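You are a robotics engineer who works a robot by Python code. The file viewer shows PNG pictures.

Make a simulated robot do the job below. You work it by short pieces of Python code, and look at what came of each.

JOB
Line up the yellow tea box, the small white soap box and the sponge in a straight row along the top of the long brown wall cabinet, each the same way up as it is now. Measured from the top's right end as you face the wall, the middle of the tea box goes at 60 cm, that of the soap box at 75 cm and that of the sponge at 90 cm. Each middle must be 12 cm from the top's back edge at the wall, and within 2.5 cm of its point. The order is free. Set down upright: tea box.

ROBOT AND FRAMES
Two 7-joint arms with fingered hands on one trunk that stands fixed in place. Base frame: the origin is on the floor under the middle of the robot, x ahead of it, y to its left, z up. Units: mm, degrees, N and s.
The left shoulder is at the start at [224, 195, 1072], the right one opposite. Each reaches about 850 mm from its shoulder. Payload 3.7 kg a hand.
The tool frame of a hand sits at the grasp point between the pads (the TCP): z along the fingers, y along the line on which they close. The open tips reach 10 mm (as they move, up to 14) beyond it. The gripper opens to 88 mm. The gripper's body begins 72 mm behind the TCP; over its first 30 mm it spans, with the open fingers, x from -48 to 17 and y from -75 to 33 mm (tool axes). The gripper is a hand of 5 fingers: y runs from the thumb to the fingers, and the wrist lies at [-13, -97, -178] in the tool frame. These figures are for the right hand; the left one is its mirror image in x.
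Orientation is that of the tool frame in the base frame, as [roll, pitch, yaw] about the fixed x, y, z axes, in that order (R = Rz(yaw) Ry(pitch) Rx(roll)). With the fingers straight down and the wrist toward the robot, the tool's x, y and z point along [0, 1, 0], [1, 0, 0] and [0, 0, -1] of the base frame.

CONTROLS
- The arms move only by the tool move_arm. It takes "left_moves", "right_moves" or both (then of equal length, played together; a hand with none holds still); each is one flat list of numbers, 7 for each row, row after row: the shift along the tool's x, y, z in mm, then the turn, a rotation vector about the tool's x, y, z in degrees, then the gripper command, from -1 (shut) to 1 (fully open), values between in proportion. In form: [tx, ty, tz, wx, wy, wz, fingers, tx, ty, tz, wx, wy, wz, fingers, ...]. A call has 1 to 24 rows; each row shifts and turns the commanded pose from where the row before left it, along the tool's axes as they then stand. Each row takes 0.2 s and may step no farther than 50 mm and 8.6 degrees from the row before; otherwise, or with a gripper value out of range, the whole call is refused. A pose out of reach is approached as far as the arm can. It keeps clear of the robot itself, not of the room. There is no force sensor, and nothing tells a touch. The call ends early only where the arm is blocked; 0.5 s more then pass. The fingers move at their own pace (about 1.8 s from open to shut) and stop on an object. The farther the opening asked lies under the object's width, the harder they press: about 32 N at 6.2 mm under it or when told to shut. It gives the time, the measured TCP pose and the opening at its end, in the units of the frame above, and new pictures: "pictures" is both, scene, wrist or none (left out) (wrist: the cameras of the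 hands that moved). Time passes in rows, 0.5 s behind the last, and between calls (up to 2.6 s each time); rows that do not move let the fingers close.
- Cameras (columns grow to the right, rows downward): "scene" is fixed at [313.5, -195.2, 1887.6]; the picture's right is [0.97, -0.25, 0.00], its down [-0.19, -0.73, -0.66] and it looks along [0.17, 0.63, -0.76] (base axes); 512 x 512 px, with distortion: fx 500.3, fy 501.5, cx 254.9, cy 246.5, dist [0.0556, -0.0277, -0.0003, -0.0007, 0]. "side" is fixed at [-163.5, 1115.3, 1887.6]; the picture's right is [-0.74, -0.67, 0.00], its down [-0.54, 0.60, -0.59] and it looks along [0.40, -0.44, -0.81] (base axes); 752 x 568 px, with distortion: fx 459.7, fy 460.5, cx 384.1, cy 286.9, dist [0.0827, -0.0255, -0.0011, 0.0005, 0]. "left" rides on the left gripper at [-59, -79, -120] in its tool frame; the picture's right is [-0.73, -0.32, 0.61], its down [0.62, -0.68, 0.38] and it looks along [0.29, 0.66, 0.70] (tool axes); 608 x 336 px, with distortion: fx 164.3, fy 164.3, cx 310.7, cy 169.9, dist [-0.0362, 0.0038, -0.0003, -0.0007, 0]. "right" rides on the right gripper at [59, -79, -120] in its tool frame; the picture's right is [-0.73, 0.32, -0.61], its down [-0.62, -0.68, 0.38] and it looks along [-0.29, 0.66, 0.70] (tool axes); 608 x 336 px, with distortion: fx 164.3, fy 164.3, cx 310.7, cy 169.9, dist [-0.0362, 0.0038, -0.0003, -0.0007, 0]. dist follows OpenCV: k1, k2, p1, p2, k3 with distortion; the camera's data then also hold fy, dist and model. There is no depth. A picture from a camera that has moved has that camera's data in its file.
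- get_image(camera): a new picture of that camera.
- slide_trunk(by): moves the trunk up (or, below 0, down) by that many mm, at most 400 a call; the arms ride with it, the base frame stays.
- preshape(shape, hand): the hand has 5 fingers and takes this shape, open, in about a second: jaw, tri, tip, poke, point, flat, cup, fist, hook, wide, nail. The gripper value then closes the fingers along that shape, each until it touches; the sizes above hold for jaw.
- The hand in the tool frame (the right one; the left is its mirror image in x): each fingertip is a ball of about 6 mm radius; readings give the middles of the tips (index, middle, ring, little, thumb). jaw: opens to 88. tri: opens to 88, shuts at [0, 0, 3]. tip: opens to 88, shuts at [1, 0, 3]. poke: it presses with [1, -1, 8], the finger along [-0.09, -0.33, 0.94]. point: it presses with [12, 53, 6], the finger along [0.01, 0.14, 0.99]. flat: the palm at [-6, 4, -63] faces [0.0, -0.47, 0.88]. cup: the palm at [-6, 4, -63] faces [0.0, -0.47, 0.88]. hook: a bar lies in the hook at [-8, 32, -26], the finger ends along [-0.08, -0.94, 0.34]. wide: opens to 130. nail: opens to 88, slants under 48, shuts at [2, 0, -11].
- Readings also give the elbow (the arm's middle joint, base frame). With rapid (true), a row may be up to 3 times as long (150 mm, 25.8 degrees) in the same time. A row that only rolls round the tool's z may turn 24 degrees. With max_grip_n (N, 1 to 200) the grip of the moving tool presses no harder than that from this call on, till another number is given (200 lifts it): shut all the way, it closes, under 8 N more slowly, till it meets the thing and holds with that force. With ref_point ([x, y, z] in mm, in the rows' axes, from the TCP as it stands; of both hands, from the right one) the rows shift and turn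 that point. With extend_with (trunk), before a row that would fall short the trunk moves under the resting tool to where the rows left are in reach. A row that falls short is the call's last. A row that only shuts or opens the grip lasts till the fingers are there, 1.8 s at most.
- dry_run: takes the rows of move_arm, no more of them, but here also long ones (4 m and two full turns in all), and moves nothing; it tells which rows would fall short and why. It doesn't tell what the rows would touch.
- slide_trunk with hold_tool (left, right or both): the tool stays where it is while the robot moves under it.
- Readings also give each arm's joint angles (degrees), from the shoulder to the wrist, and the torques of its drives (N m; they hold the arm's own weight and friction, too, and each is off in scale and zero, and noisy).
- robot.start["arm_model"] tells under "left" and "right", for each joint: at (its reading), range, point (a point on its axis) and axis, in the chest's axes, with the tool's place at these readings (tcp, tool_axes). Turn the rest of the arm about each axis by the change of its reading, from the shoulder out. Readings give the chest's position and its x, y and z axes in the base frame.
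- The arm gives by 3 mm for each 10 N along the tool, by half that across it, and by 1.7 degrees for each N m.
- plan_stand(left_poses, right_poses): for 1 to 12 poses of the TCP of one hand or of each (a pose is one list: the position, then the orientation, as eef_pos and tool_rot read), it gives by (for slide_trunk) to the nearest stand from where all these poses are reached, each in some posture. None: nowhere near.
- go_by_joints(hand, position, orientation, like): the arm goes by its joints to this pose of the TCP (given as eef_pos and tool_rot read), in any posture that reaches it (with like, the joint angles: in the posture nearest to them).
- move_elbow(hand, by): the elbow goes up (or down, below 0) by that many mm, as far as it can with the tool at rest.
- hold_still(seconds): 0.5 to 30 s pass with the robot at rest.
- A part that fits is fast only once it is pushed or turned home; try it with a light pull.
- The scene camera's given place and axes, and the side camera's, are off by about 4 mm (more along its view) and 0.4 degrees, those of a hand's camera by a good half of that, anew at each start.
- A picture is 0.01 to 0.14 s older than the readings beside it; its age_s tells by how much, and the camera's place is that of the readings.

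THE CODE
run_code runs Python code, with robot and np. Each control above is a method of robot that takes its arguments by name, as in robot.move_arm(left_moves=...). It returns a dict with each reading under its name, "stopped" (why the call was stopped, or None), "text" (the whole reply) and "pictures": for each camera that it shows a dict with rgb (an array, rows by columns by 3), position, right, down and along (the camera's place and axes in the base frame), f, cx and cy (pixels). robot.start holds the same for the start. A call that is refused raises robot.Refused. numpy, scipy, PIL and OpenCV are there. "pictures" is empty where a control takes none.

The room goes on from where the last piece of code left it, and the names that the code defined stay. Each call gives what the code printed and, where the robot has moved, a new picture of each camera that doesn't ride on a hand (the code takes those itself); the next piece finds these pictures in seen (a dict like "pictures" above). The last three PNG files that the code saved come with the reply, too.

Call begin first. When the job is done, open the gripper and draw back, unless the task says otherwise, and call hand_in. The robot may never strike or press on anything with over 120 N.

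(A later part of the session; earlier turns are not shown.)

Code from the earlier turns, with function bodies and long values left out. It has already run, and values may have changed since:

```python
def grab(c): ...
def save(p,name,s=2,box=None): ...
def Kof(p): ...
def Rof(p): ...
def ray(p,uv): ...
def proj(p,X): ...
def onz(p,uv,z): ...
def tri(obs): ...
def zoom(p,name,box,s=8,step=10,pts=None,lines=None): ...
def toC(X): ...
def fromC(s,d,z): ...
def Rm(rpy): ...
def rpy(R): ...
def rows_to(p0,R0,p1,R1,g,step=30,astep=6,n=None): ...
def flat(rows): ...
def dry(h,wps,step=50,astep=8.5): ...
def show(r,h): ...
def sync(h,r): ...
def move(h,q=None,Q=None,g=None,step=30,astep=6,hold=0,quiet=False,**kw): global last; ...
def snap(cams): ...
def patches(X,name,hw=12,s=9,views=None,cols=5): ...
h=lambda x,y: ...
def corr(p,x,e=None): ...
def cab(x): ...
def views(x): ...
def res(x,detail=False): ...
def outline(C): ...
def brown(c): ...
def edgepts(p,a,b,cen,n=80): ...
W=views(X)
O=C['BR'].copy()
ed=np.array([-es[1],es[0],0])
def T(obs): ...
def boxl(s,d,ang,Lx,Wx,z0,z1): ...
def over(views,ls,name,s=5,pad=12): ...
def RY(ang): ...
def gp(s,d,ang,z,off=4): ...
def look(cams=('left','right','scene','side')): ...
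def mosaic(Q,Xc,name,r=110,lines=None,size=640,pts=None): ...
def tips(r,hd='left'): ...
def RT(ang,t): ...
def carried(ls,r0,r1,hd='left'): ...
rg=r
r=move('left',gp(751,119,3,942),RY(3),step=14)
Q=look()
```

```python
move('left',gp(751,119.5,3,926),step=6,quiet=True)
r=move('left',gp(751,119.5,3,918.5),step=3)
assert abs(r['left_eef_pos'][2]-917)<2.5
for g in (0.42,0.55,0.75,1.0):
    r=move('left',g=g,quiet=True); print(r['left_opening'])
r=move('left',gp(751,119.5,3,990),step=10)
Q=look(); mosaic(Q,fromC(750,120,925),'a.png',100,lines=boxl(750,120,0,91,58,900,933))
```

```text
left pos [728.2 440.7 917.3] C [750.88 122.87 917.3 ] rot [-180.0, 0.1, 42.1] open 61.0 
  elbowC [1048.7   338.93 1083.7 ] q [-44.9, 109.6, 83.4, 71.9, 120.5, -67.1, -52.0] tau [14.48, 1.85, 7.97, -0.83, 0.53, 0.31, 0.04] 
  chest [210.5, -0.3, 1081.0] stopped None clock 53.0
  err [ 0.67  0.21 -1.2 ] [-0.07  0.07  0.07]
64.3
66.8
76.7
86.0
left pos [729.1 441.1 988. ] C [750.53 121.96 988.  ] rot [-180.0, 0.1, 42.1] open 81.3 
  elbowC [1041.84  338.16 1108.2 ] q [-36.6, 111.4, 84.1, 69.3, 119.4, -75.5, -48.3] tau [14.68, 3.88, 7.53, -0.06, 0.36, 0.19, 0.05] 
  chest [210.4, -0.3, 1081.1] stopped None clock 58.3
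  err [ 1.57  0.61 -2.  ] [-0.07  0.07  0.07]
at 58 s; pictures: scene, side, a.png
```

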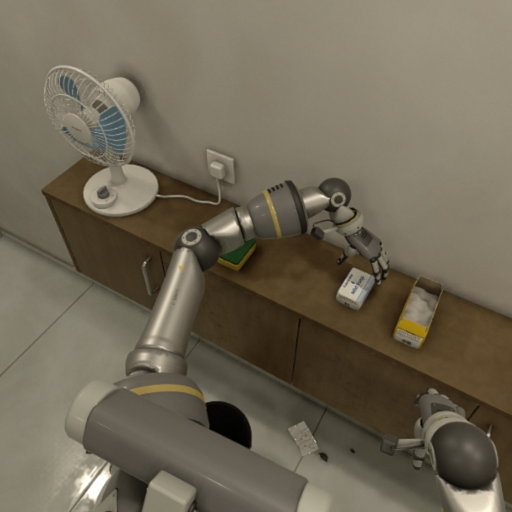

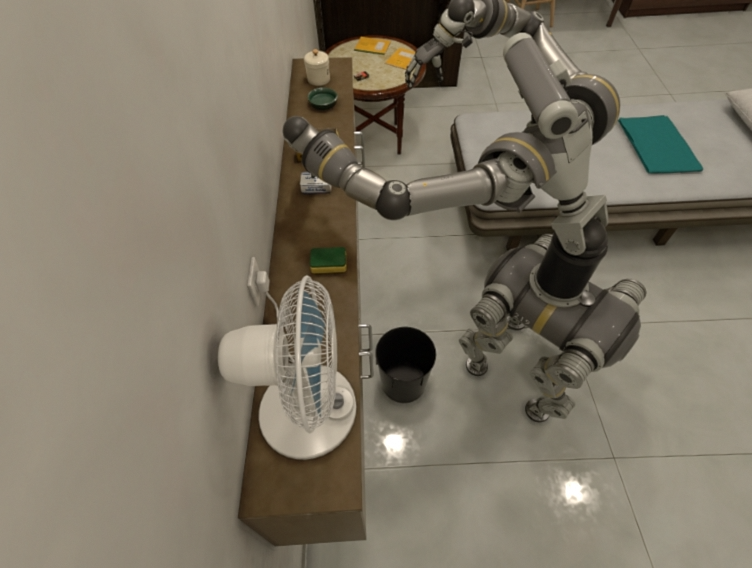

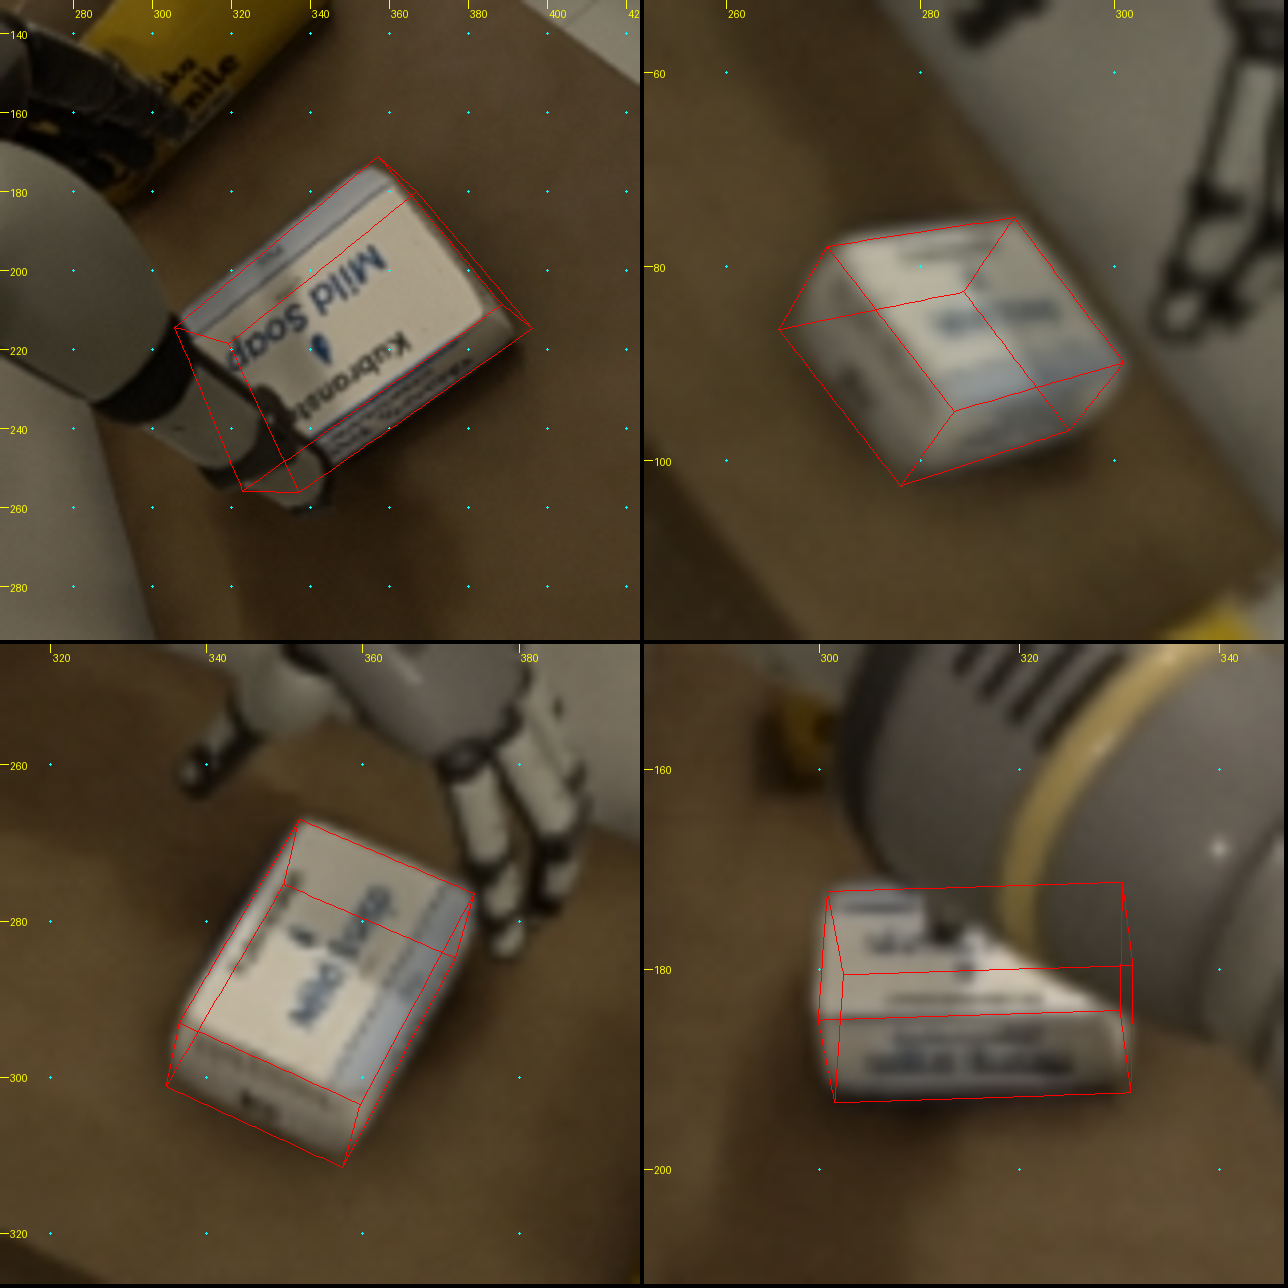

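```python
print('fan base',toC(onz(W['S'],(120.5,191),912)),toC(onz(W['D'],(307.5,413),912)))
# rim ring of the cage: intersect with a vertical plane d=const
def ond(p,uv,d):
    o,v=ray(p,uv); t=(d-(o-O)@ed)/(v@ed); return toC(o+t*v)
for d in (130,150,170): print(d,[ond(W['S'],uv,d) for uv in [(135,135),(128,110),(118,165),(62,67),(44,95)]])
dry('left',[(gp(1058.5,161.5,0,980),RY(0)),(gp(1058.5,161.5,0,916),RY(0)),(gp(900,120,0,940),RY(0)),(gp(900,120,0,916),RY(0))])
r=move('left',gp(950,150,0,985),RY(0),step=25)
print(r['left_fingertips'])
```

```text
fan base [1463.89  134.36  912.  ] [1484.67  125.76  912.  ]
130 [array([1362.87,  130.  , 1139.58]), array([1367.83,  130.  , 1208.17]), array([1451.12,  130.  , 1008.79]), array([1554.12,  130.  , 1261.26]), array([1659.9 ,  130.  , 1152.48])]
150 [array([1341.92,  150.  , 1159.99]), array([1346.75,  150.  , 1226.7 ]), array([1427.76,  150.  , 1032.77]), array([1527.95,  150.  , 1278.34]), array([1630.84,  150.  , 1172.54])]
170 [array([1320.97,  170.  , 1180.4 ]), array([1325.66,  170.  , 1245.24]), array([1404.4 ,  170.  , 1056.75]), array([1501.78,  170.  , 1295.43]), array([1601.78,  170.  , 1192.6 ])]
every row is in reach
left fingertips at the last pose, as now bent (base frame): [[653.0, 507.0, 912.0], [663.0, 517.0, 910.0], [675.0, 526.0, 914.0], [682.0, 538.0, 930.0], [586.0, 582.0, 913.0]]
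left pos [564.4 561.1 982. ] C [951.86 153.44 982.  ] rot [179.9, -0.1, 45.3] open 81.3 
  elbowC [1166.27  412.68 1073.6 ] q [-28.6, 85.7, 83.2, 79.3, 116.3, -87.4, -56.3] tau [5.98, 7.36, 7.17, 0.4, 0.52, 0.23, 0.01] 
  chest [207.9, 0.3, 1083.2] stopped None clock 63.1
  err [-0.92  1.71 -3.  ] [ 0.   -0.14  0.27]
[[-5.7, 49.2, 2.0], [9.1, 50.0, 3.8], [22.8, 51.4, -0.5], [37.0, 48.2, -16.2], [0.6, -50.3, 0.9]]
at 63 s; pictures: scene, side
```

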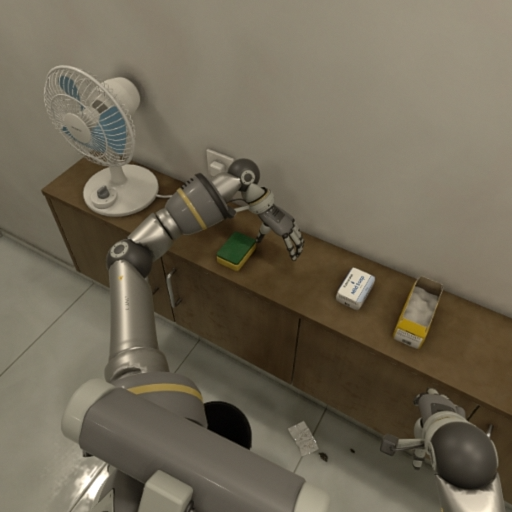

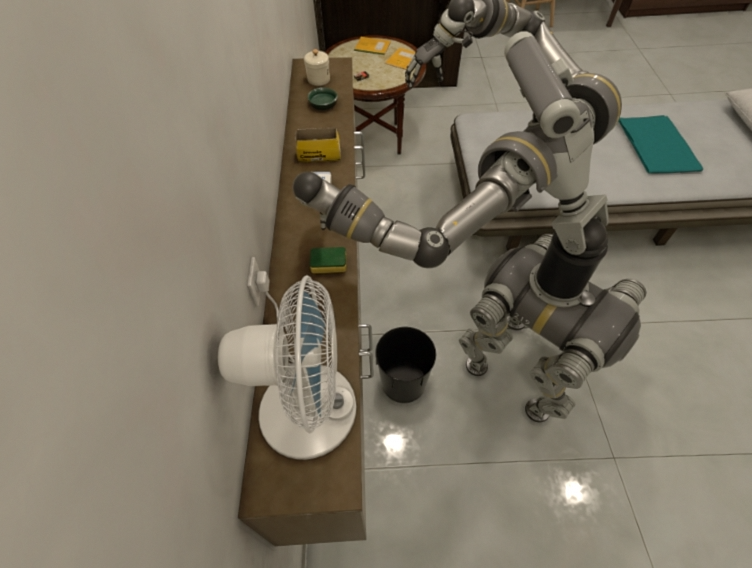

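```python
r=move('left',gp(1058.5,161.5,0,962),RY(0),step=18)
print(toC(tips(r)))
Q=look(); mosaic(Q,fromC(1058.5,161.5,935),'a.png',100,lines=boxl(1058.5,161.5,0,96,64,900,929),pts=tips(r))
```

```text
left pos [480.3 629.3 959.8] C [1059.56  164.62  959.8 ] rot [179.9, -0.1, 45.3] open 81.3 
  elbowC [1192.45  449.58 1047.9 ] q [-25.8, 77.2, 83.6, 72.6, 113.8, -96.4, -68.7] tau [3.18, 8.53, 6.67, 1.3, 0.44, 0.03, 0.1] 
  chest [208.1, 0.3, 1083.1] stopped None clock 67.0
  err [-0.13  1.37 -2.2 ] [ 0.   -0.14  0.27]
[[1010.33  170.09  957.88]
 [1009.6   155.28  956.1 ]
 [1008.27  141.59  960.43]
 [1011.56  127.43  976.15]
 [1109.86  164.25  958.81]]
at 67 s; pictures: scene, side, a.png
```

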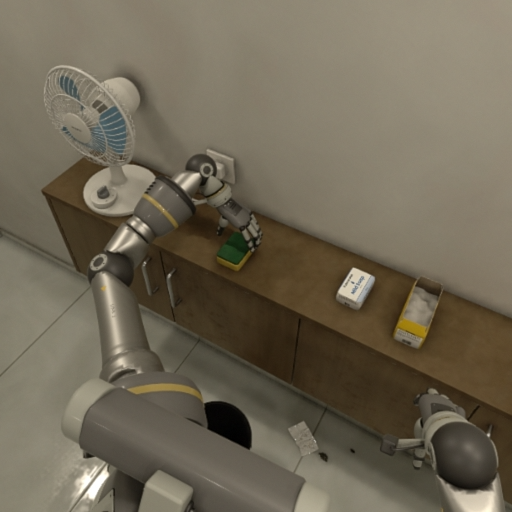

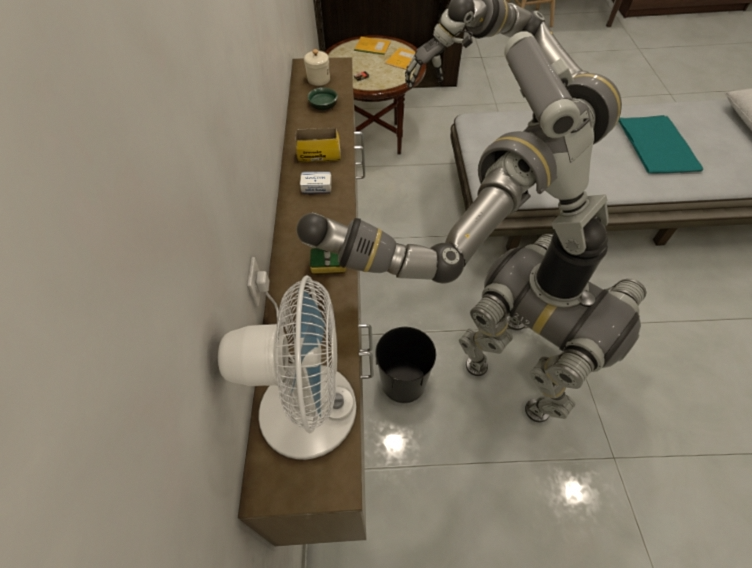

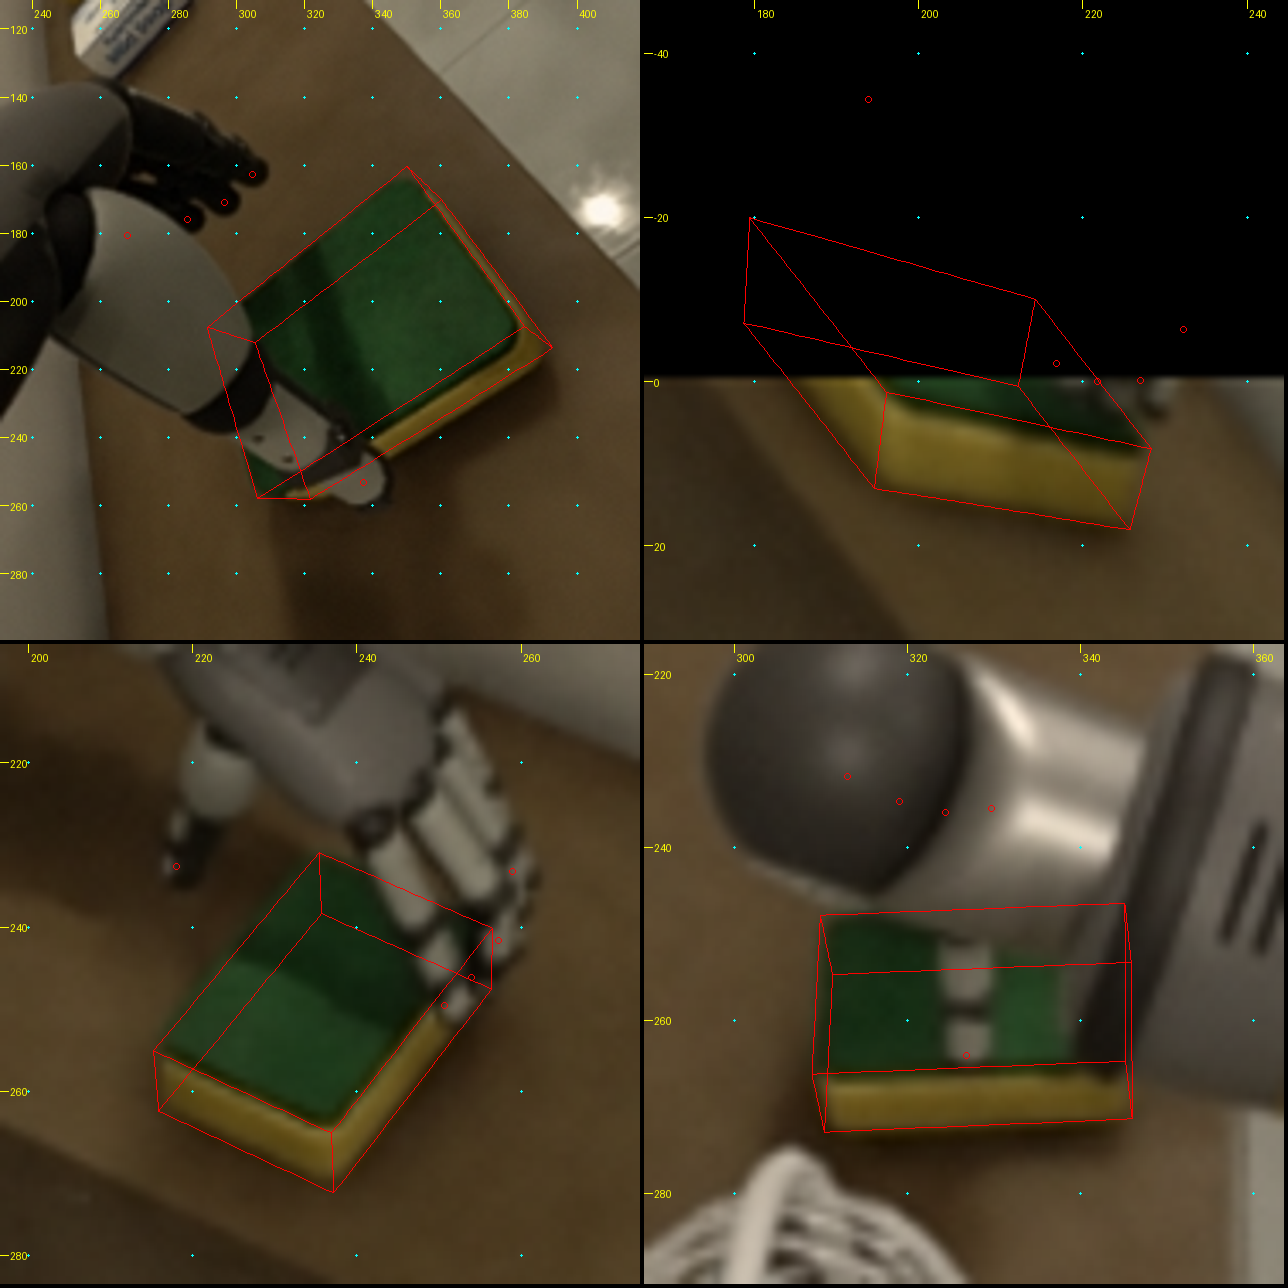

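```python
r=move('left',gp(1059,161.5,0,918.5),step=8)
print(toC(tips(r)))
assert 913<r['left_eef_pos'][2]<920
r=move('left',g=-1,hold=8,max_grip_n=5); rg=r
print(r['left_fingertips'])
r=move('left',gp(1059,161.5,0,943),step=6)
print(r['left_fingertips'])
Q=look(('left','scene','side')); mosaic(Q,fromC(1059,161.5,940),'a.png',100,lines=carried(boxl(1059.5,161.5,0,96,64,900,929),rg,r))
```

```text
left pos [481.4 629.9 917.6] C [1059.2   163.42  917.6 ] rot [179.9, -0.1, 45.3] open 81.3 
  elbowC [1203.98  453.32 1046.1 ] q [-28.2, 75.5, 77.5, 73.7, 116.1, -89.7, -72.6] tau [3.76, 7.28, 7.08, 1.13, 0.51, 0.11, 0.02] 
  chest [207.6, 1.0, 1085.7] stopped None clock 70.8
  err [ 1.32  1.62 -0.9 ] [ 0.   -0.14  0.27]
[[1009.98  168.89  915.68]
 [1009.24  154.08  913.9 ]
 [1007.91  140.38  918.23]
 [1011.21  126.23  933.95]
 [1109.51  163.05  916.61]]
left pos [481.4 629.8 917.4] C [1059.13  163.49  917.4 ] rot [179.9, -0.1, 45.3] open 42.4 
  elbowC [1203.98  453.32 1046.1 ] q [-28.2, 75.5, 77.5, 73.7, 116.1, -89.6, -72.6] tau [3.26, 7.69, 7.28, 0.96, 0.5, 0.04, 0.06] 
  chest [207.7, 1.0, 1085.7] stopped None clock 73.7
  err [ 1.32  1.52 -1.1 ] [ 0.   -0.14  0.27]
[[-5.3, 17.3, 4.2], [9.8, 16.3, 4.7], [22.2, 16.9, 0.7], [35.7, 24.0, -9.6], [-1.0, -42.0, 2.3]]
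left pos [481.4 629.  940.7] C [1058.57  164.06  940.7 ] rot [179.9, -0.1, 45.3] open 32.2 
  elbowC [1196.55  449.15 1047.3 ] q [-26.8, 76.4, 80.6, 73.2, 114.8, -93.2, -70.3] tau [3.76, 8.42, 7.4, 1.0, 0.45, 0.0, 0.03] 
  chest [207.7, 1.0, 1085.7] stopped None clock 75.2
  err [ 1.32  0.72 -2.3 ] [ 0.   -0.14  0.27]
[[-5.0, 5.6, 4.0], [8.6, 4.0, 4.1], [23.8, 2.2, 2.5], [36.9, 0.7, -9.9], [-1.9, -42.7, 1.7]]
at 75 s; pictures: scene, side, a.png
```

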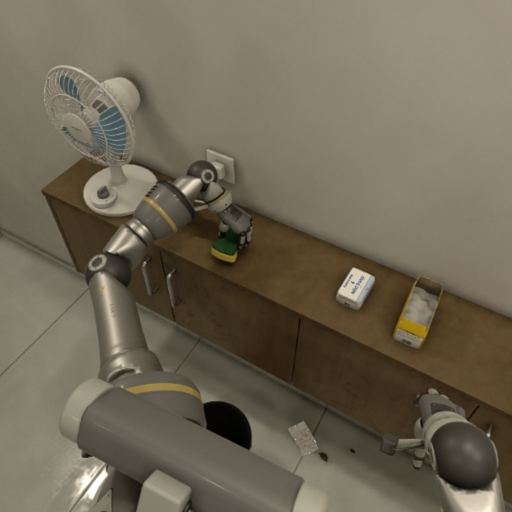

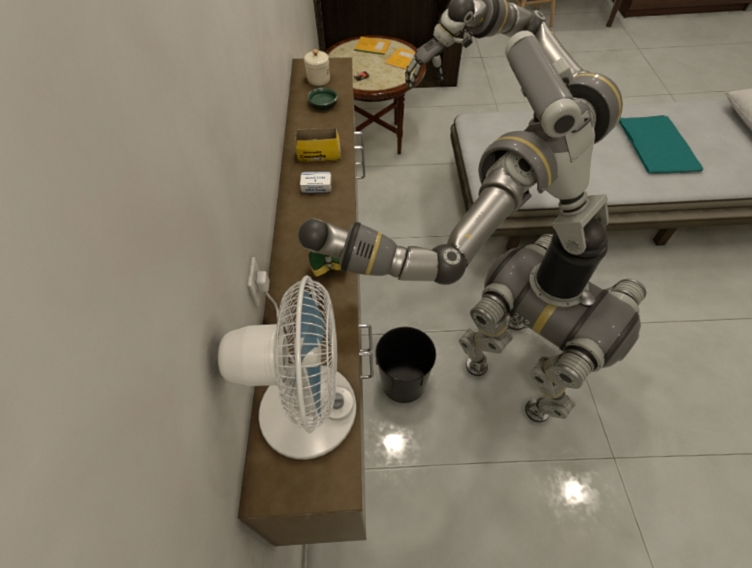

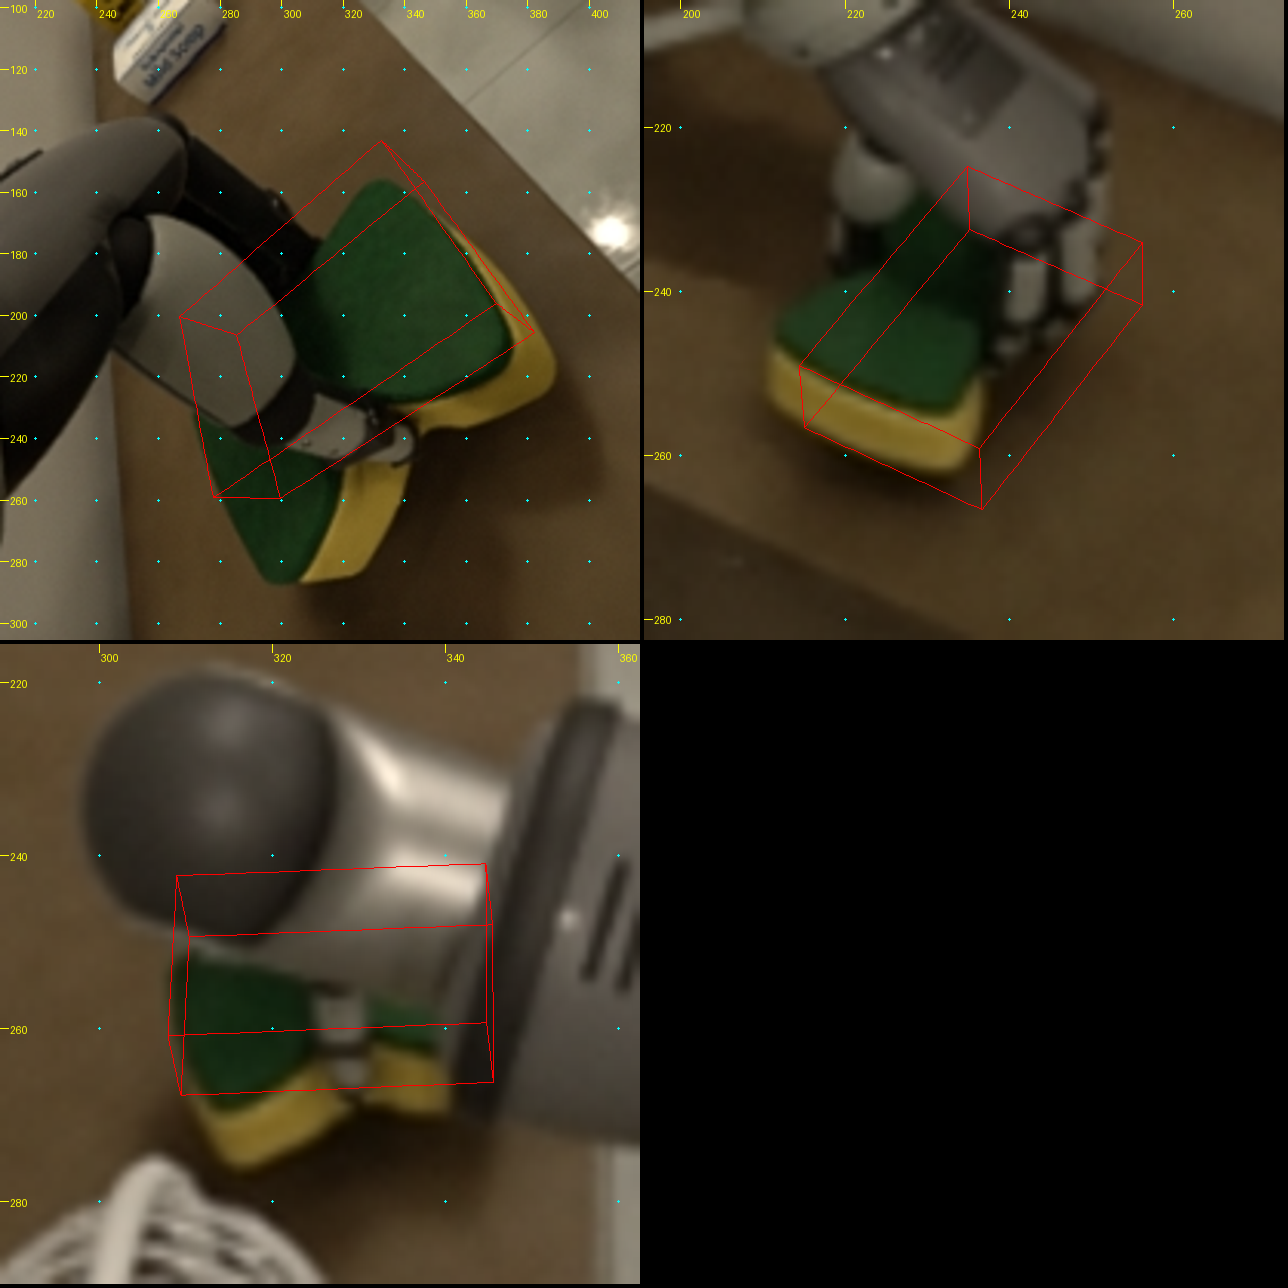

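```python
r=move('left',gp(885,120,0,943),step=14)
print(r['left_fingertips'])
Q=look(); mosaic(Q,fromC(900,120,940),'a.png',100,lines=boxl(900,120,0,96,64,924,953))
```

```text
left pos [633.7 535.4 941.7] C [884.67 122.65 941.7 ] rot [179.8, -0.1, 45.3] open 32.9 
  elbowC [1125.8   382.58 1086.  ] q [-26.6, 94.9, 68.8, 74.3, 121.8, -75.2, -58.5] tau [8.91, 7.75, 7.27, -0.48, 0.52, 0.2, -0.02] 
  chest [208.5, -0.0, 1083.0] stopped None clock 78.3
  err [ 1.19  0.72 -1.3 ] [-0.07 -0.21  0.27]
[[-5.5, 5.1, 3.9], [8.6, 4.0, 4.1], [23.8, 2.2, 2.5], [36.3, 1.1, -10.3], [-3.0, -41.7, 1.0]]
at 78 s; pictures: scene, side, a.png
```

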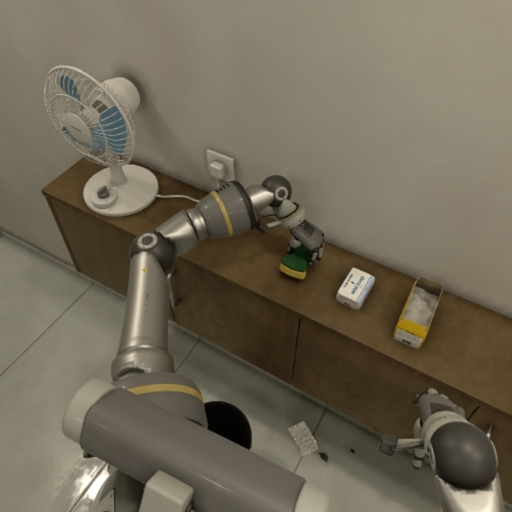

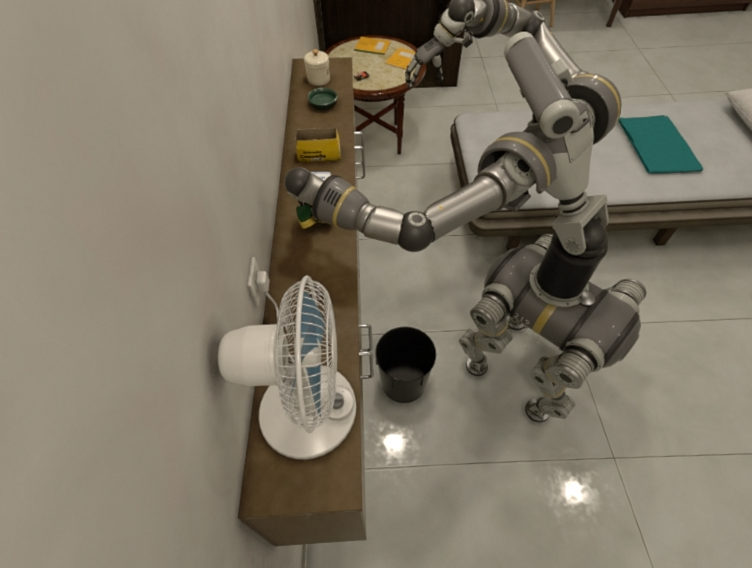

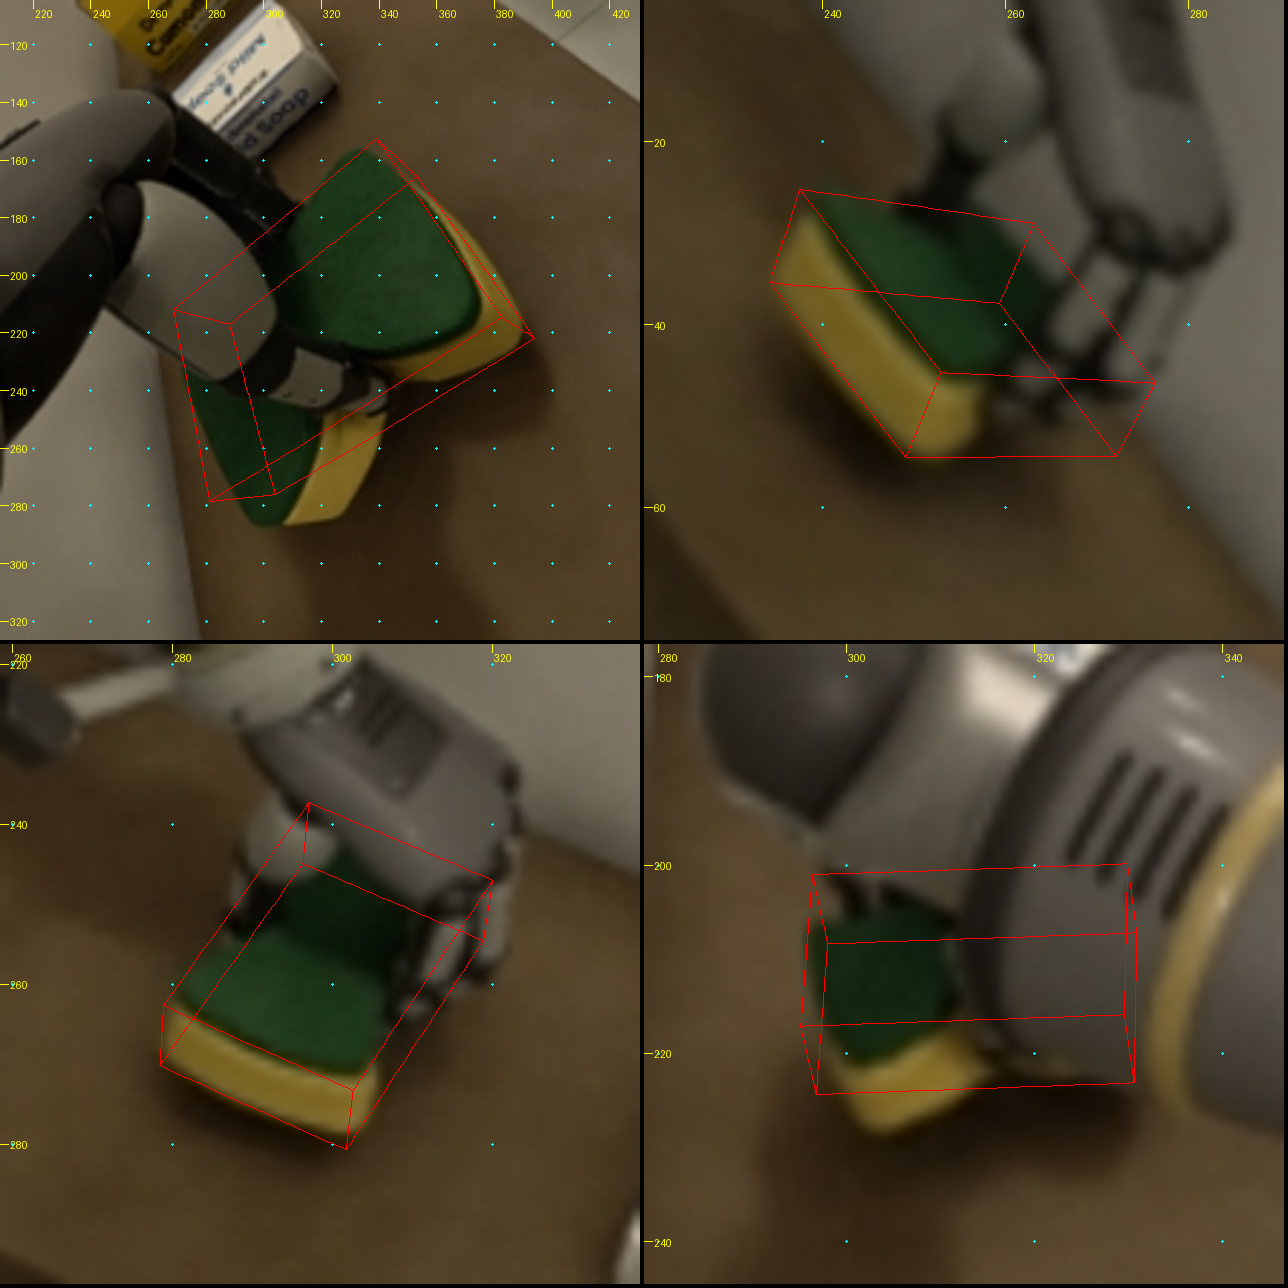

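```python
move('left',gp(886,121,0,926),step=6,quiet=True)
r=move('left',gp(886,121,0,918.5),step=3)
assert abs(r['left_eef_pos'][2]-917.5)<2.5
for g in (-0.3,-0.1,0.1,0.3,0.5,0.75,1.0):
    r=move('left',g=g,quiet=True); print(g,r['left_opening'],[t[1] for t in r['left_fingertips']])
Q=look(); mosaic(Q,fromC(900,120,925),'a.png',100,lines=boxl(900,120,0,96,64,900,929),pts=tips(r))
```

```text
left pos [632.8 535.5 917.3] C [885.37 123.22 917.3 ] rot [-180.0, -0.1, 45.3] open 32.9 
  elbowC [1130.47  384.42 1083.4 ] q [-28.2, 94.0, 66.8, 75.4, 122.7, -72.0, -60.2] tau [8.38, 6.0, 7.02, -0.19, 0.34, 0.17, 0.03] 
  chest [208.8, 0.2, 1083.4] stopped None clock 81.5
  err [ 1.7   0.82 -1.2 ] [ 0.07 -0.07  0.27]
-0.3 32.9 [5.1, 4.0, 2.2, 1.1, -41.7]
-0.1 43.0 [28.4, 28.4, 26.3, 26.0, -26.7]
0.1 52.5 [31.0, 31.7, 32.4, 31.3, -35.6]
0.3 58.9 [35.4, 36.0, 36.0, 37.7, -37.0]
0.5 65.8 [39.9, 39.0, 40.9, 40.1, -40.9]
0.75 75.4 [43.5, 44.4, 45.6, 42.4, -44.5]
1.0 83.3 [48.8, 49.9, 50.8, 45.5, -49.4]
at 93 s; pictures: scene, side, a.png
```

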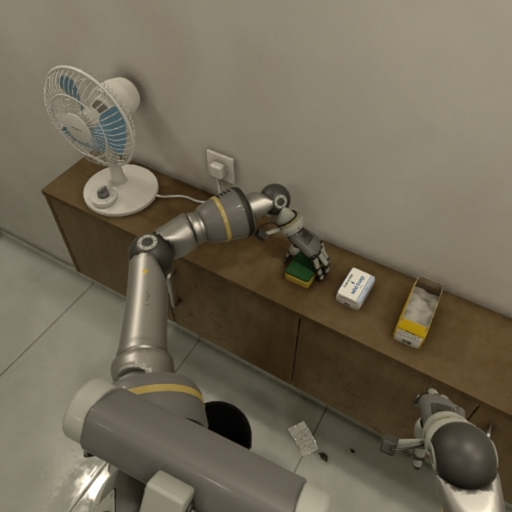

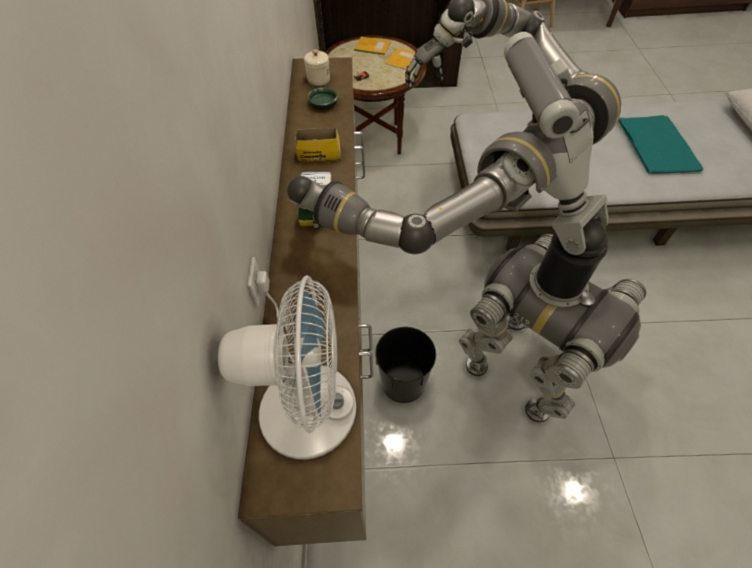

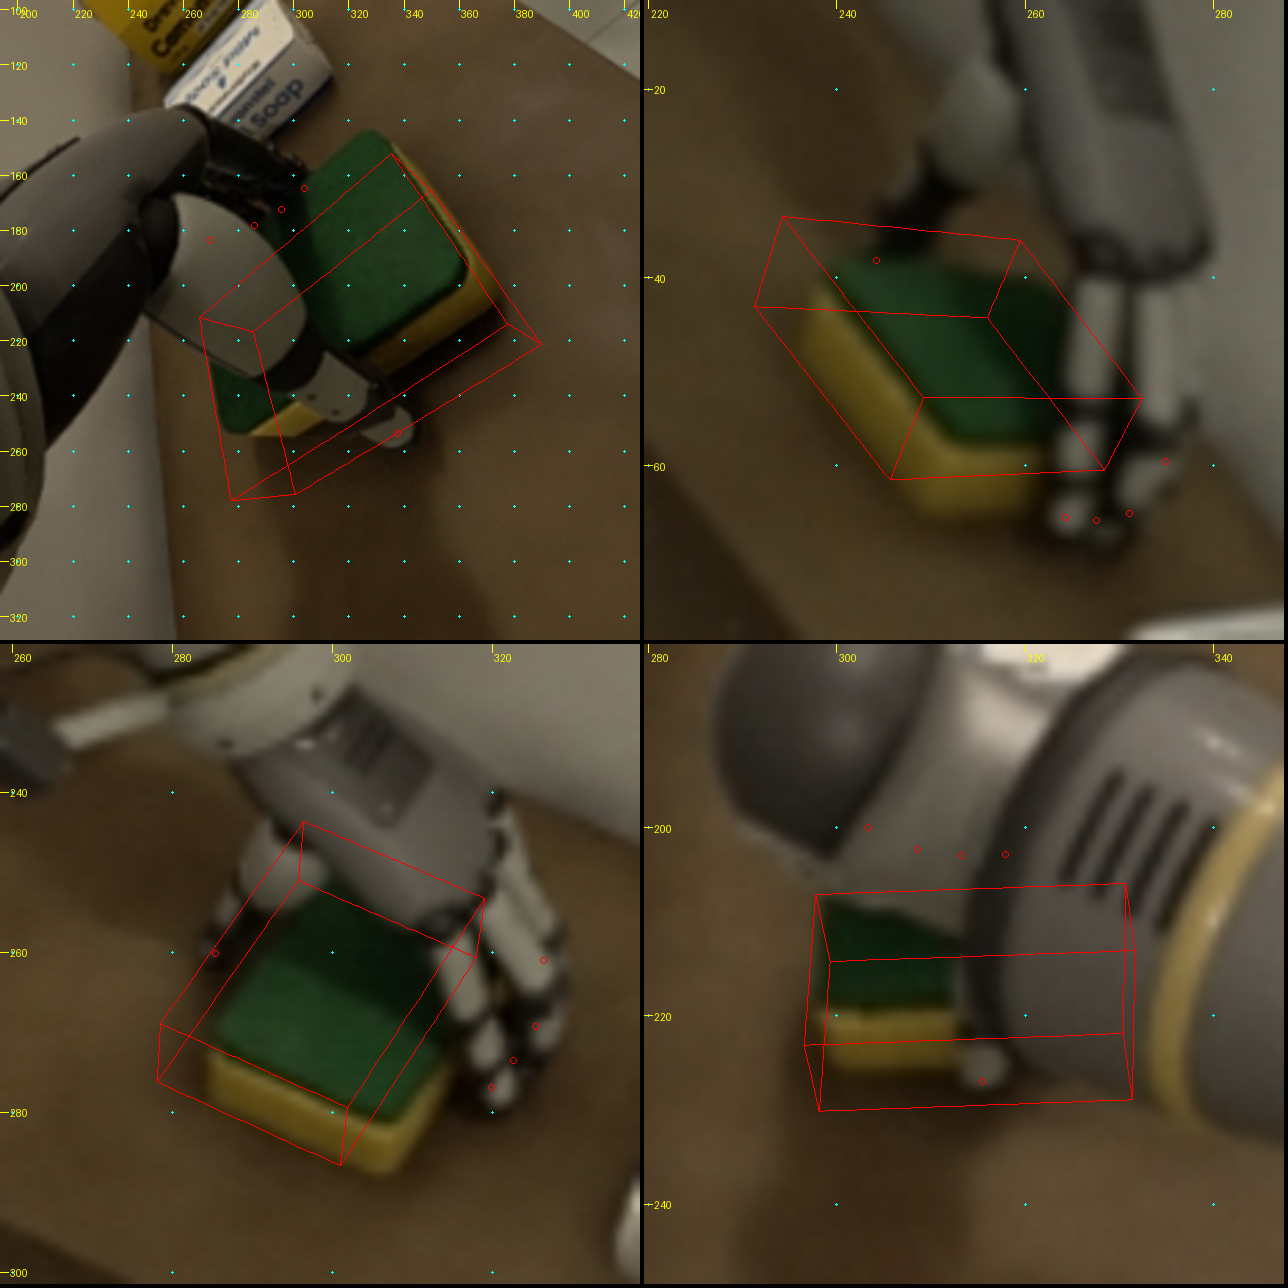

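```python
r=move('left',g=0.2,hold=4,quiet=True); print(r['left_opening'],[t[1] for t in r['left_fingertips']])
r=move('left',gp(886,121,0,931),step=5,quiet=True); print(r['left_opening'],[t[1] for t in r['left_fingertips']])
Q=look(); mosaic(Q,fromC(890,120,930),'a.png',100,lines=boxl(885,120,0,96,64,912,941),pts=tips(r))
```

```text
50.7 [32.8, 31.5, 29.7, 29.6, -31.1]
52.1 [32.8, 31.5, 29.6, 29.1, -32.1]
at 95 s; pictures: scene, side, a.png
```

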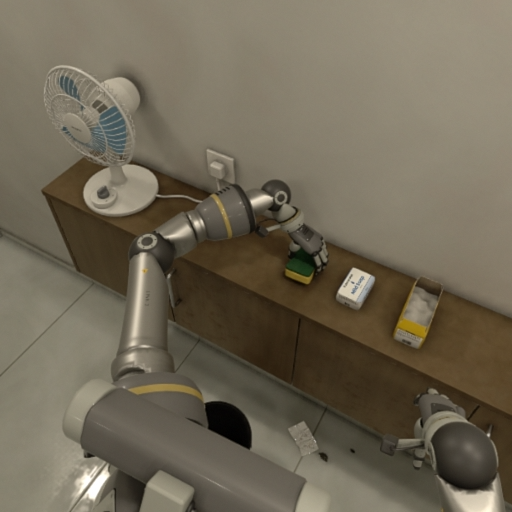

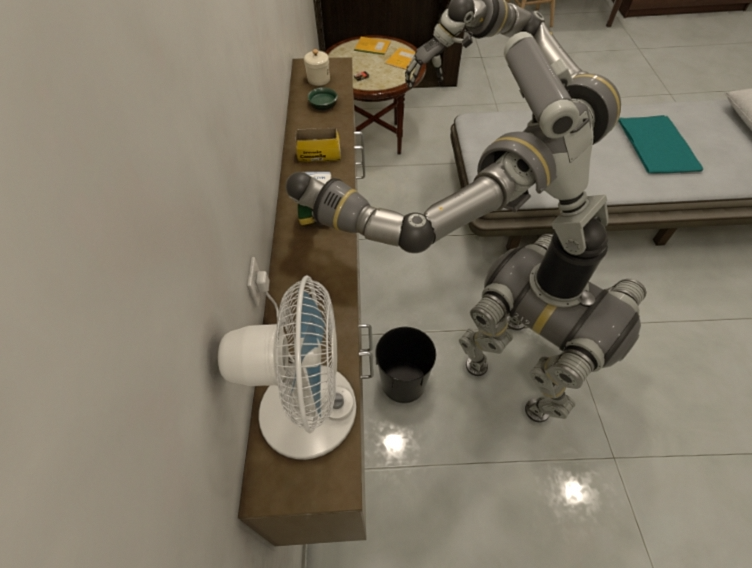

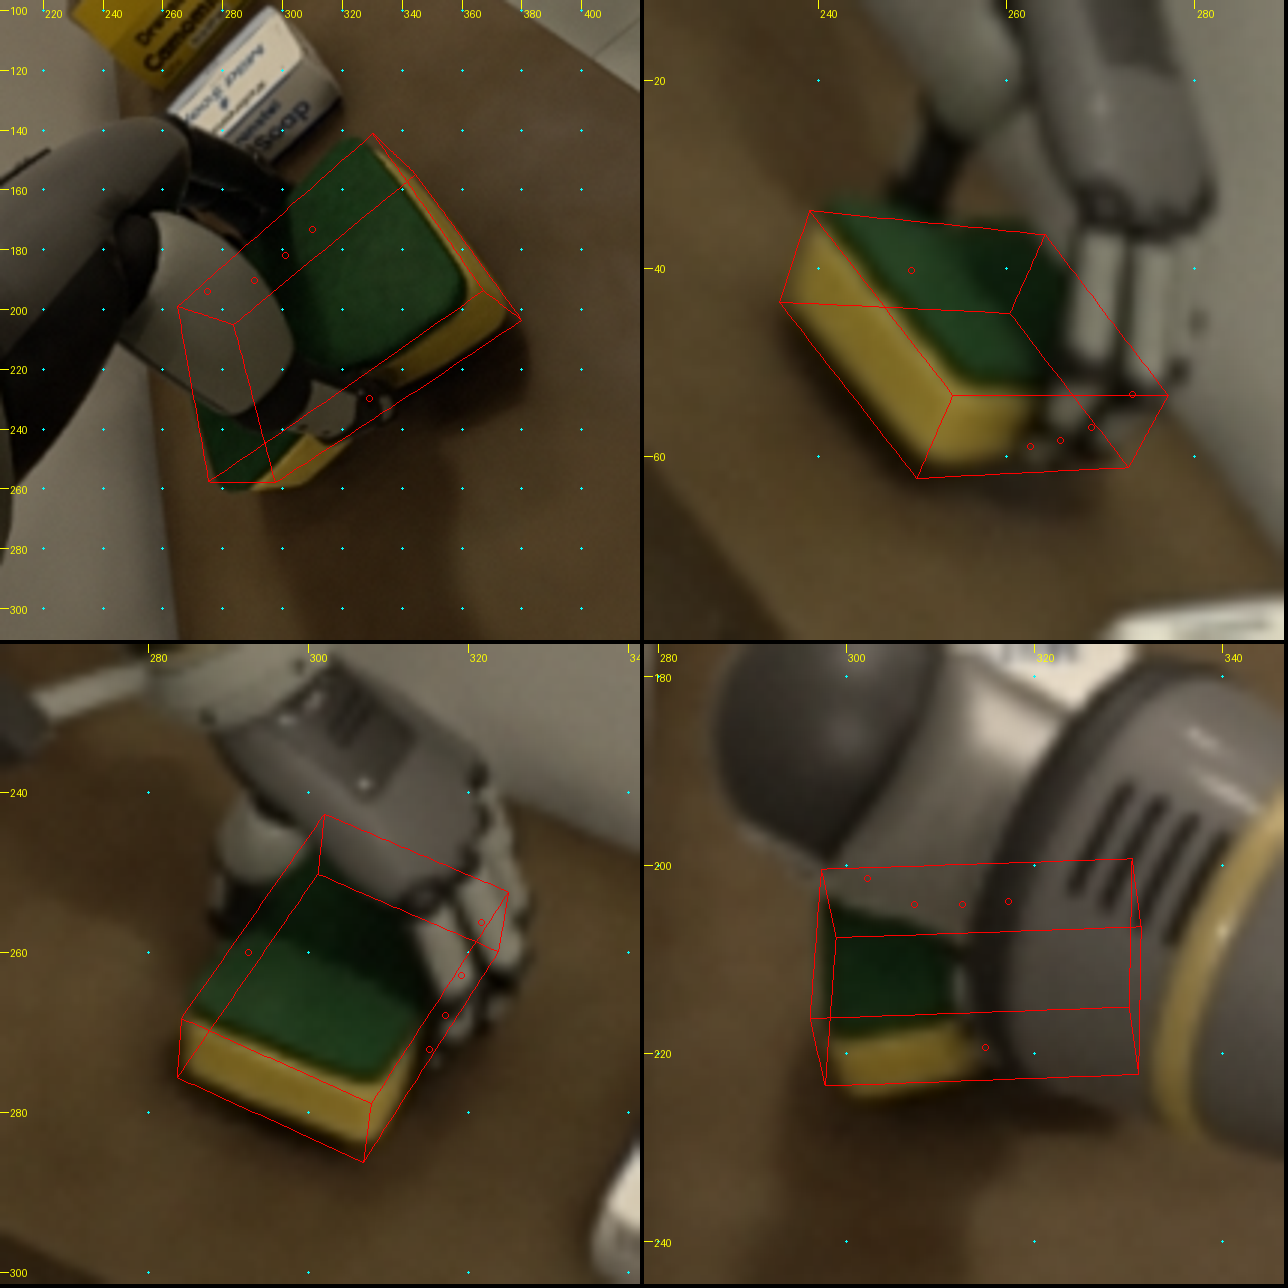

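```python
move('left',gp(900.5,121.5,0,931),step=5,quiet=True)
r=move('left',gp(900.5,121.5,0,918.5),step=4)
for g in (0.4,0.6,1.0):
    r=move('left',g=g,quiet=True); print(g,r['left_opening'],[t[1] for t in r['left_fingertips']])
r=move('left',gp(900.5,121.5,0,1000),step=10)
Q=look(); mosaic(Q,fromC(900,120,925),'a.png',100,lines=boxl(900,120,0,96,64,900,929))
```

```text
left pos [621.4 544.7 916. ] C [899.94 124.77 916.  ] rot [179.9, -0.1, 45.3] open 52.7 
  elbowC [1136.48  385.76 1079.9 ] q [-27.2, 92.6, 66.3, 75.1, 122.4, -73.3, -61.5] tau [8.73, 6.56, 7.58, -0.21, 0.5, 0.16, 0.04] 
  chest [208.9, 0.3, 1083.3] stopped None clock 97.5
  err [ 0.91  0.12 -2.5 ] [ 0.   -0.14  0.27]
0.4 61.9 [38.0, 38.6, 38.1, 37.3, -38.5]
0.6 69.3 [41.7, 41.2, 41.8, 43.0, -42.7]
1.0 87.5 [50.0, 50.3, 50.1, 48.1, -50.2]
left pos [620.2 544.9 997.1] C [900.93 125.47 997.1 ] rot [179.9, -0.1, 45.3] open 87.5 
  elbowC [1128.84  376.86 1095.  ] q [-18.6, 95.4, 70.3, 71.8, 119.3, -84.4, -55.7] tau [9.29, 9.41, 7.41, -0.23, 0.43, 0.11, 0.09] 
  chest [208.9, 0.3, 1083.3] stopped None clock 102.2
  err [-0.29  0.32 -2.9 ] [ 0.   -0.14  0.27]
at 102 s; pictures: scene, side, a.png
```

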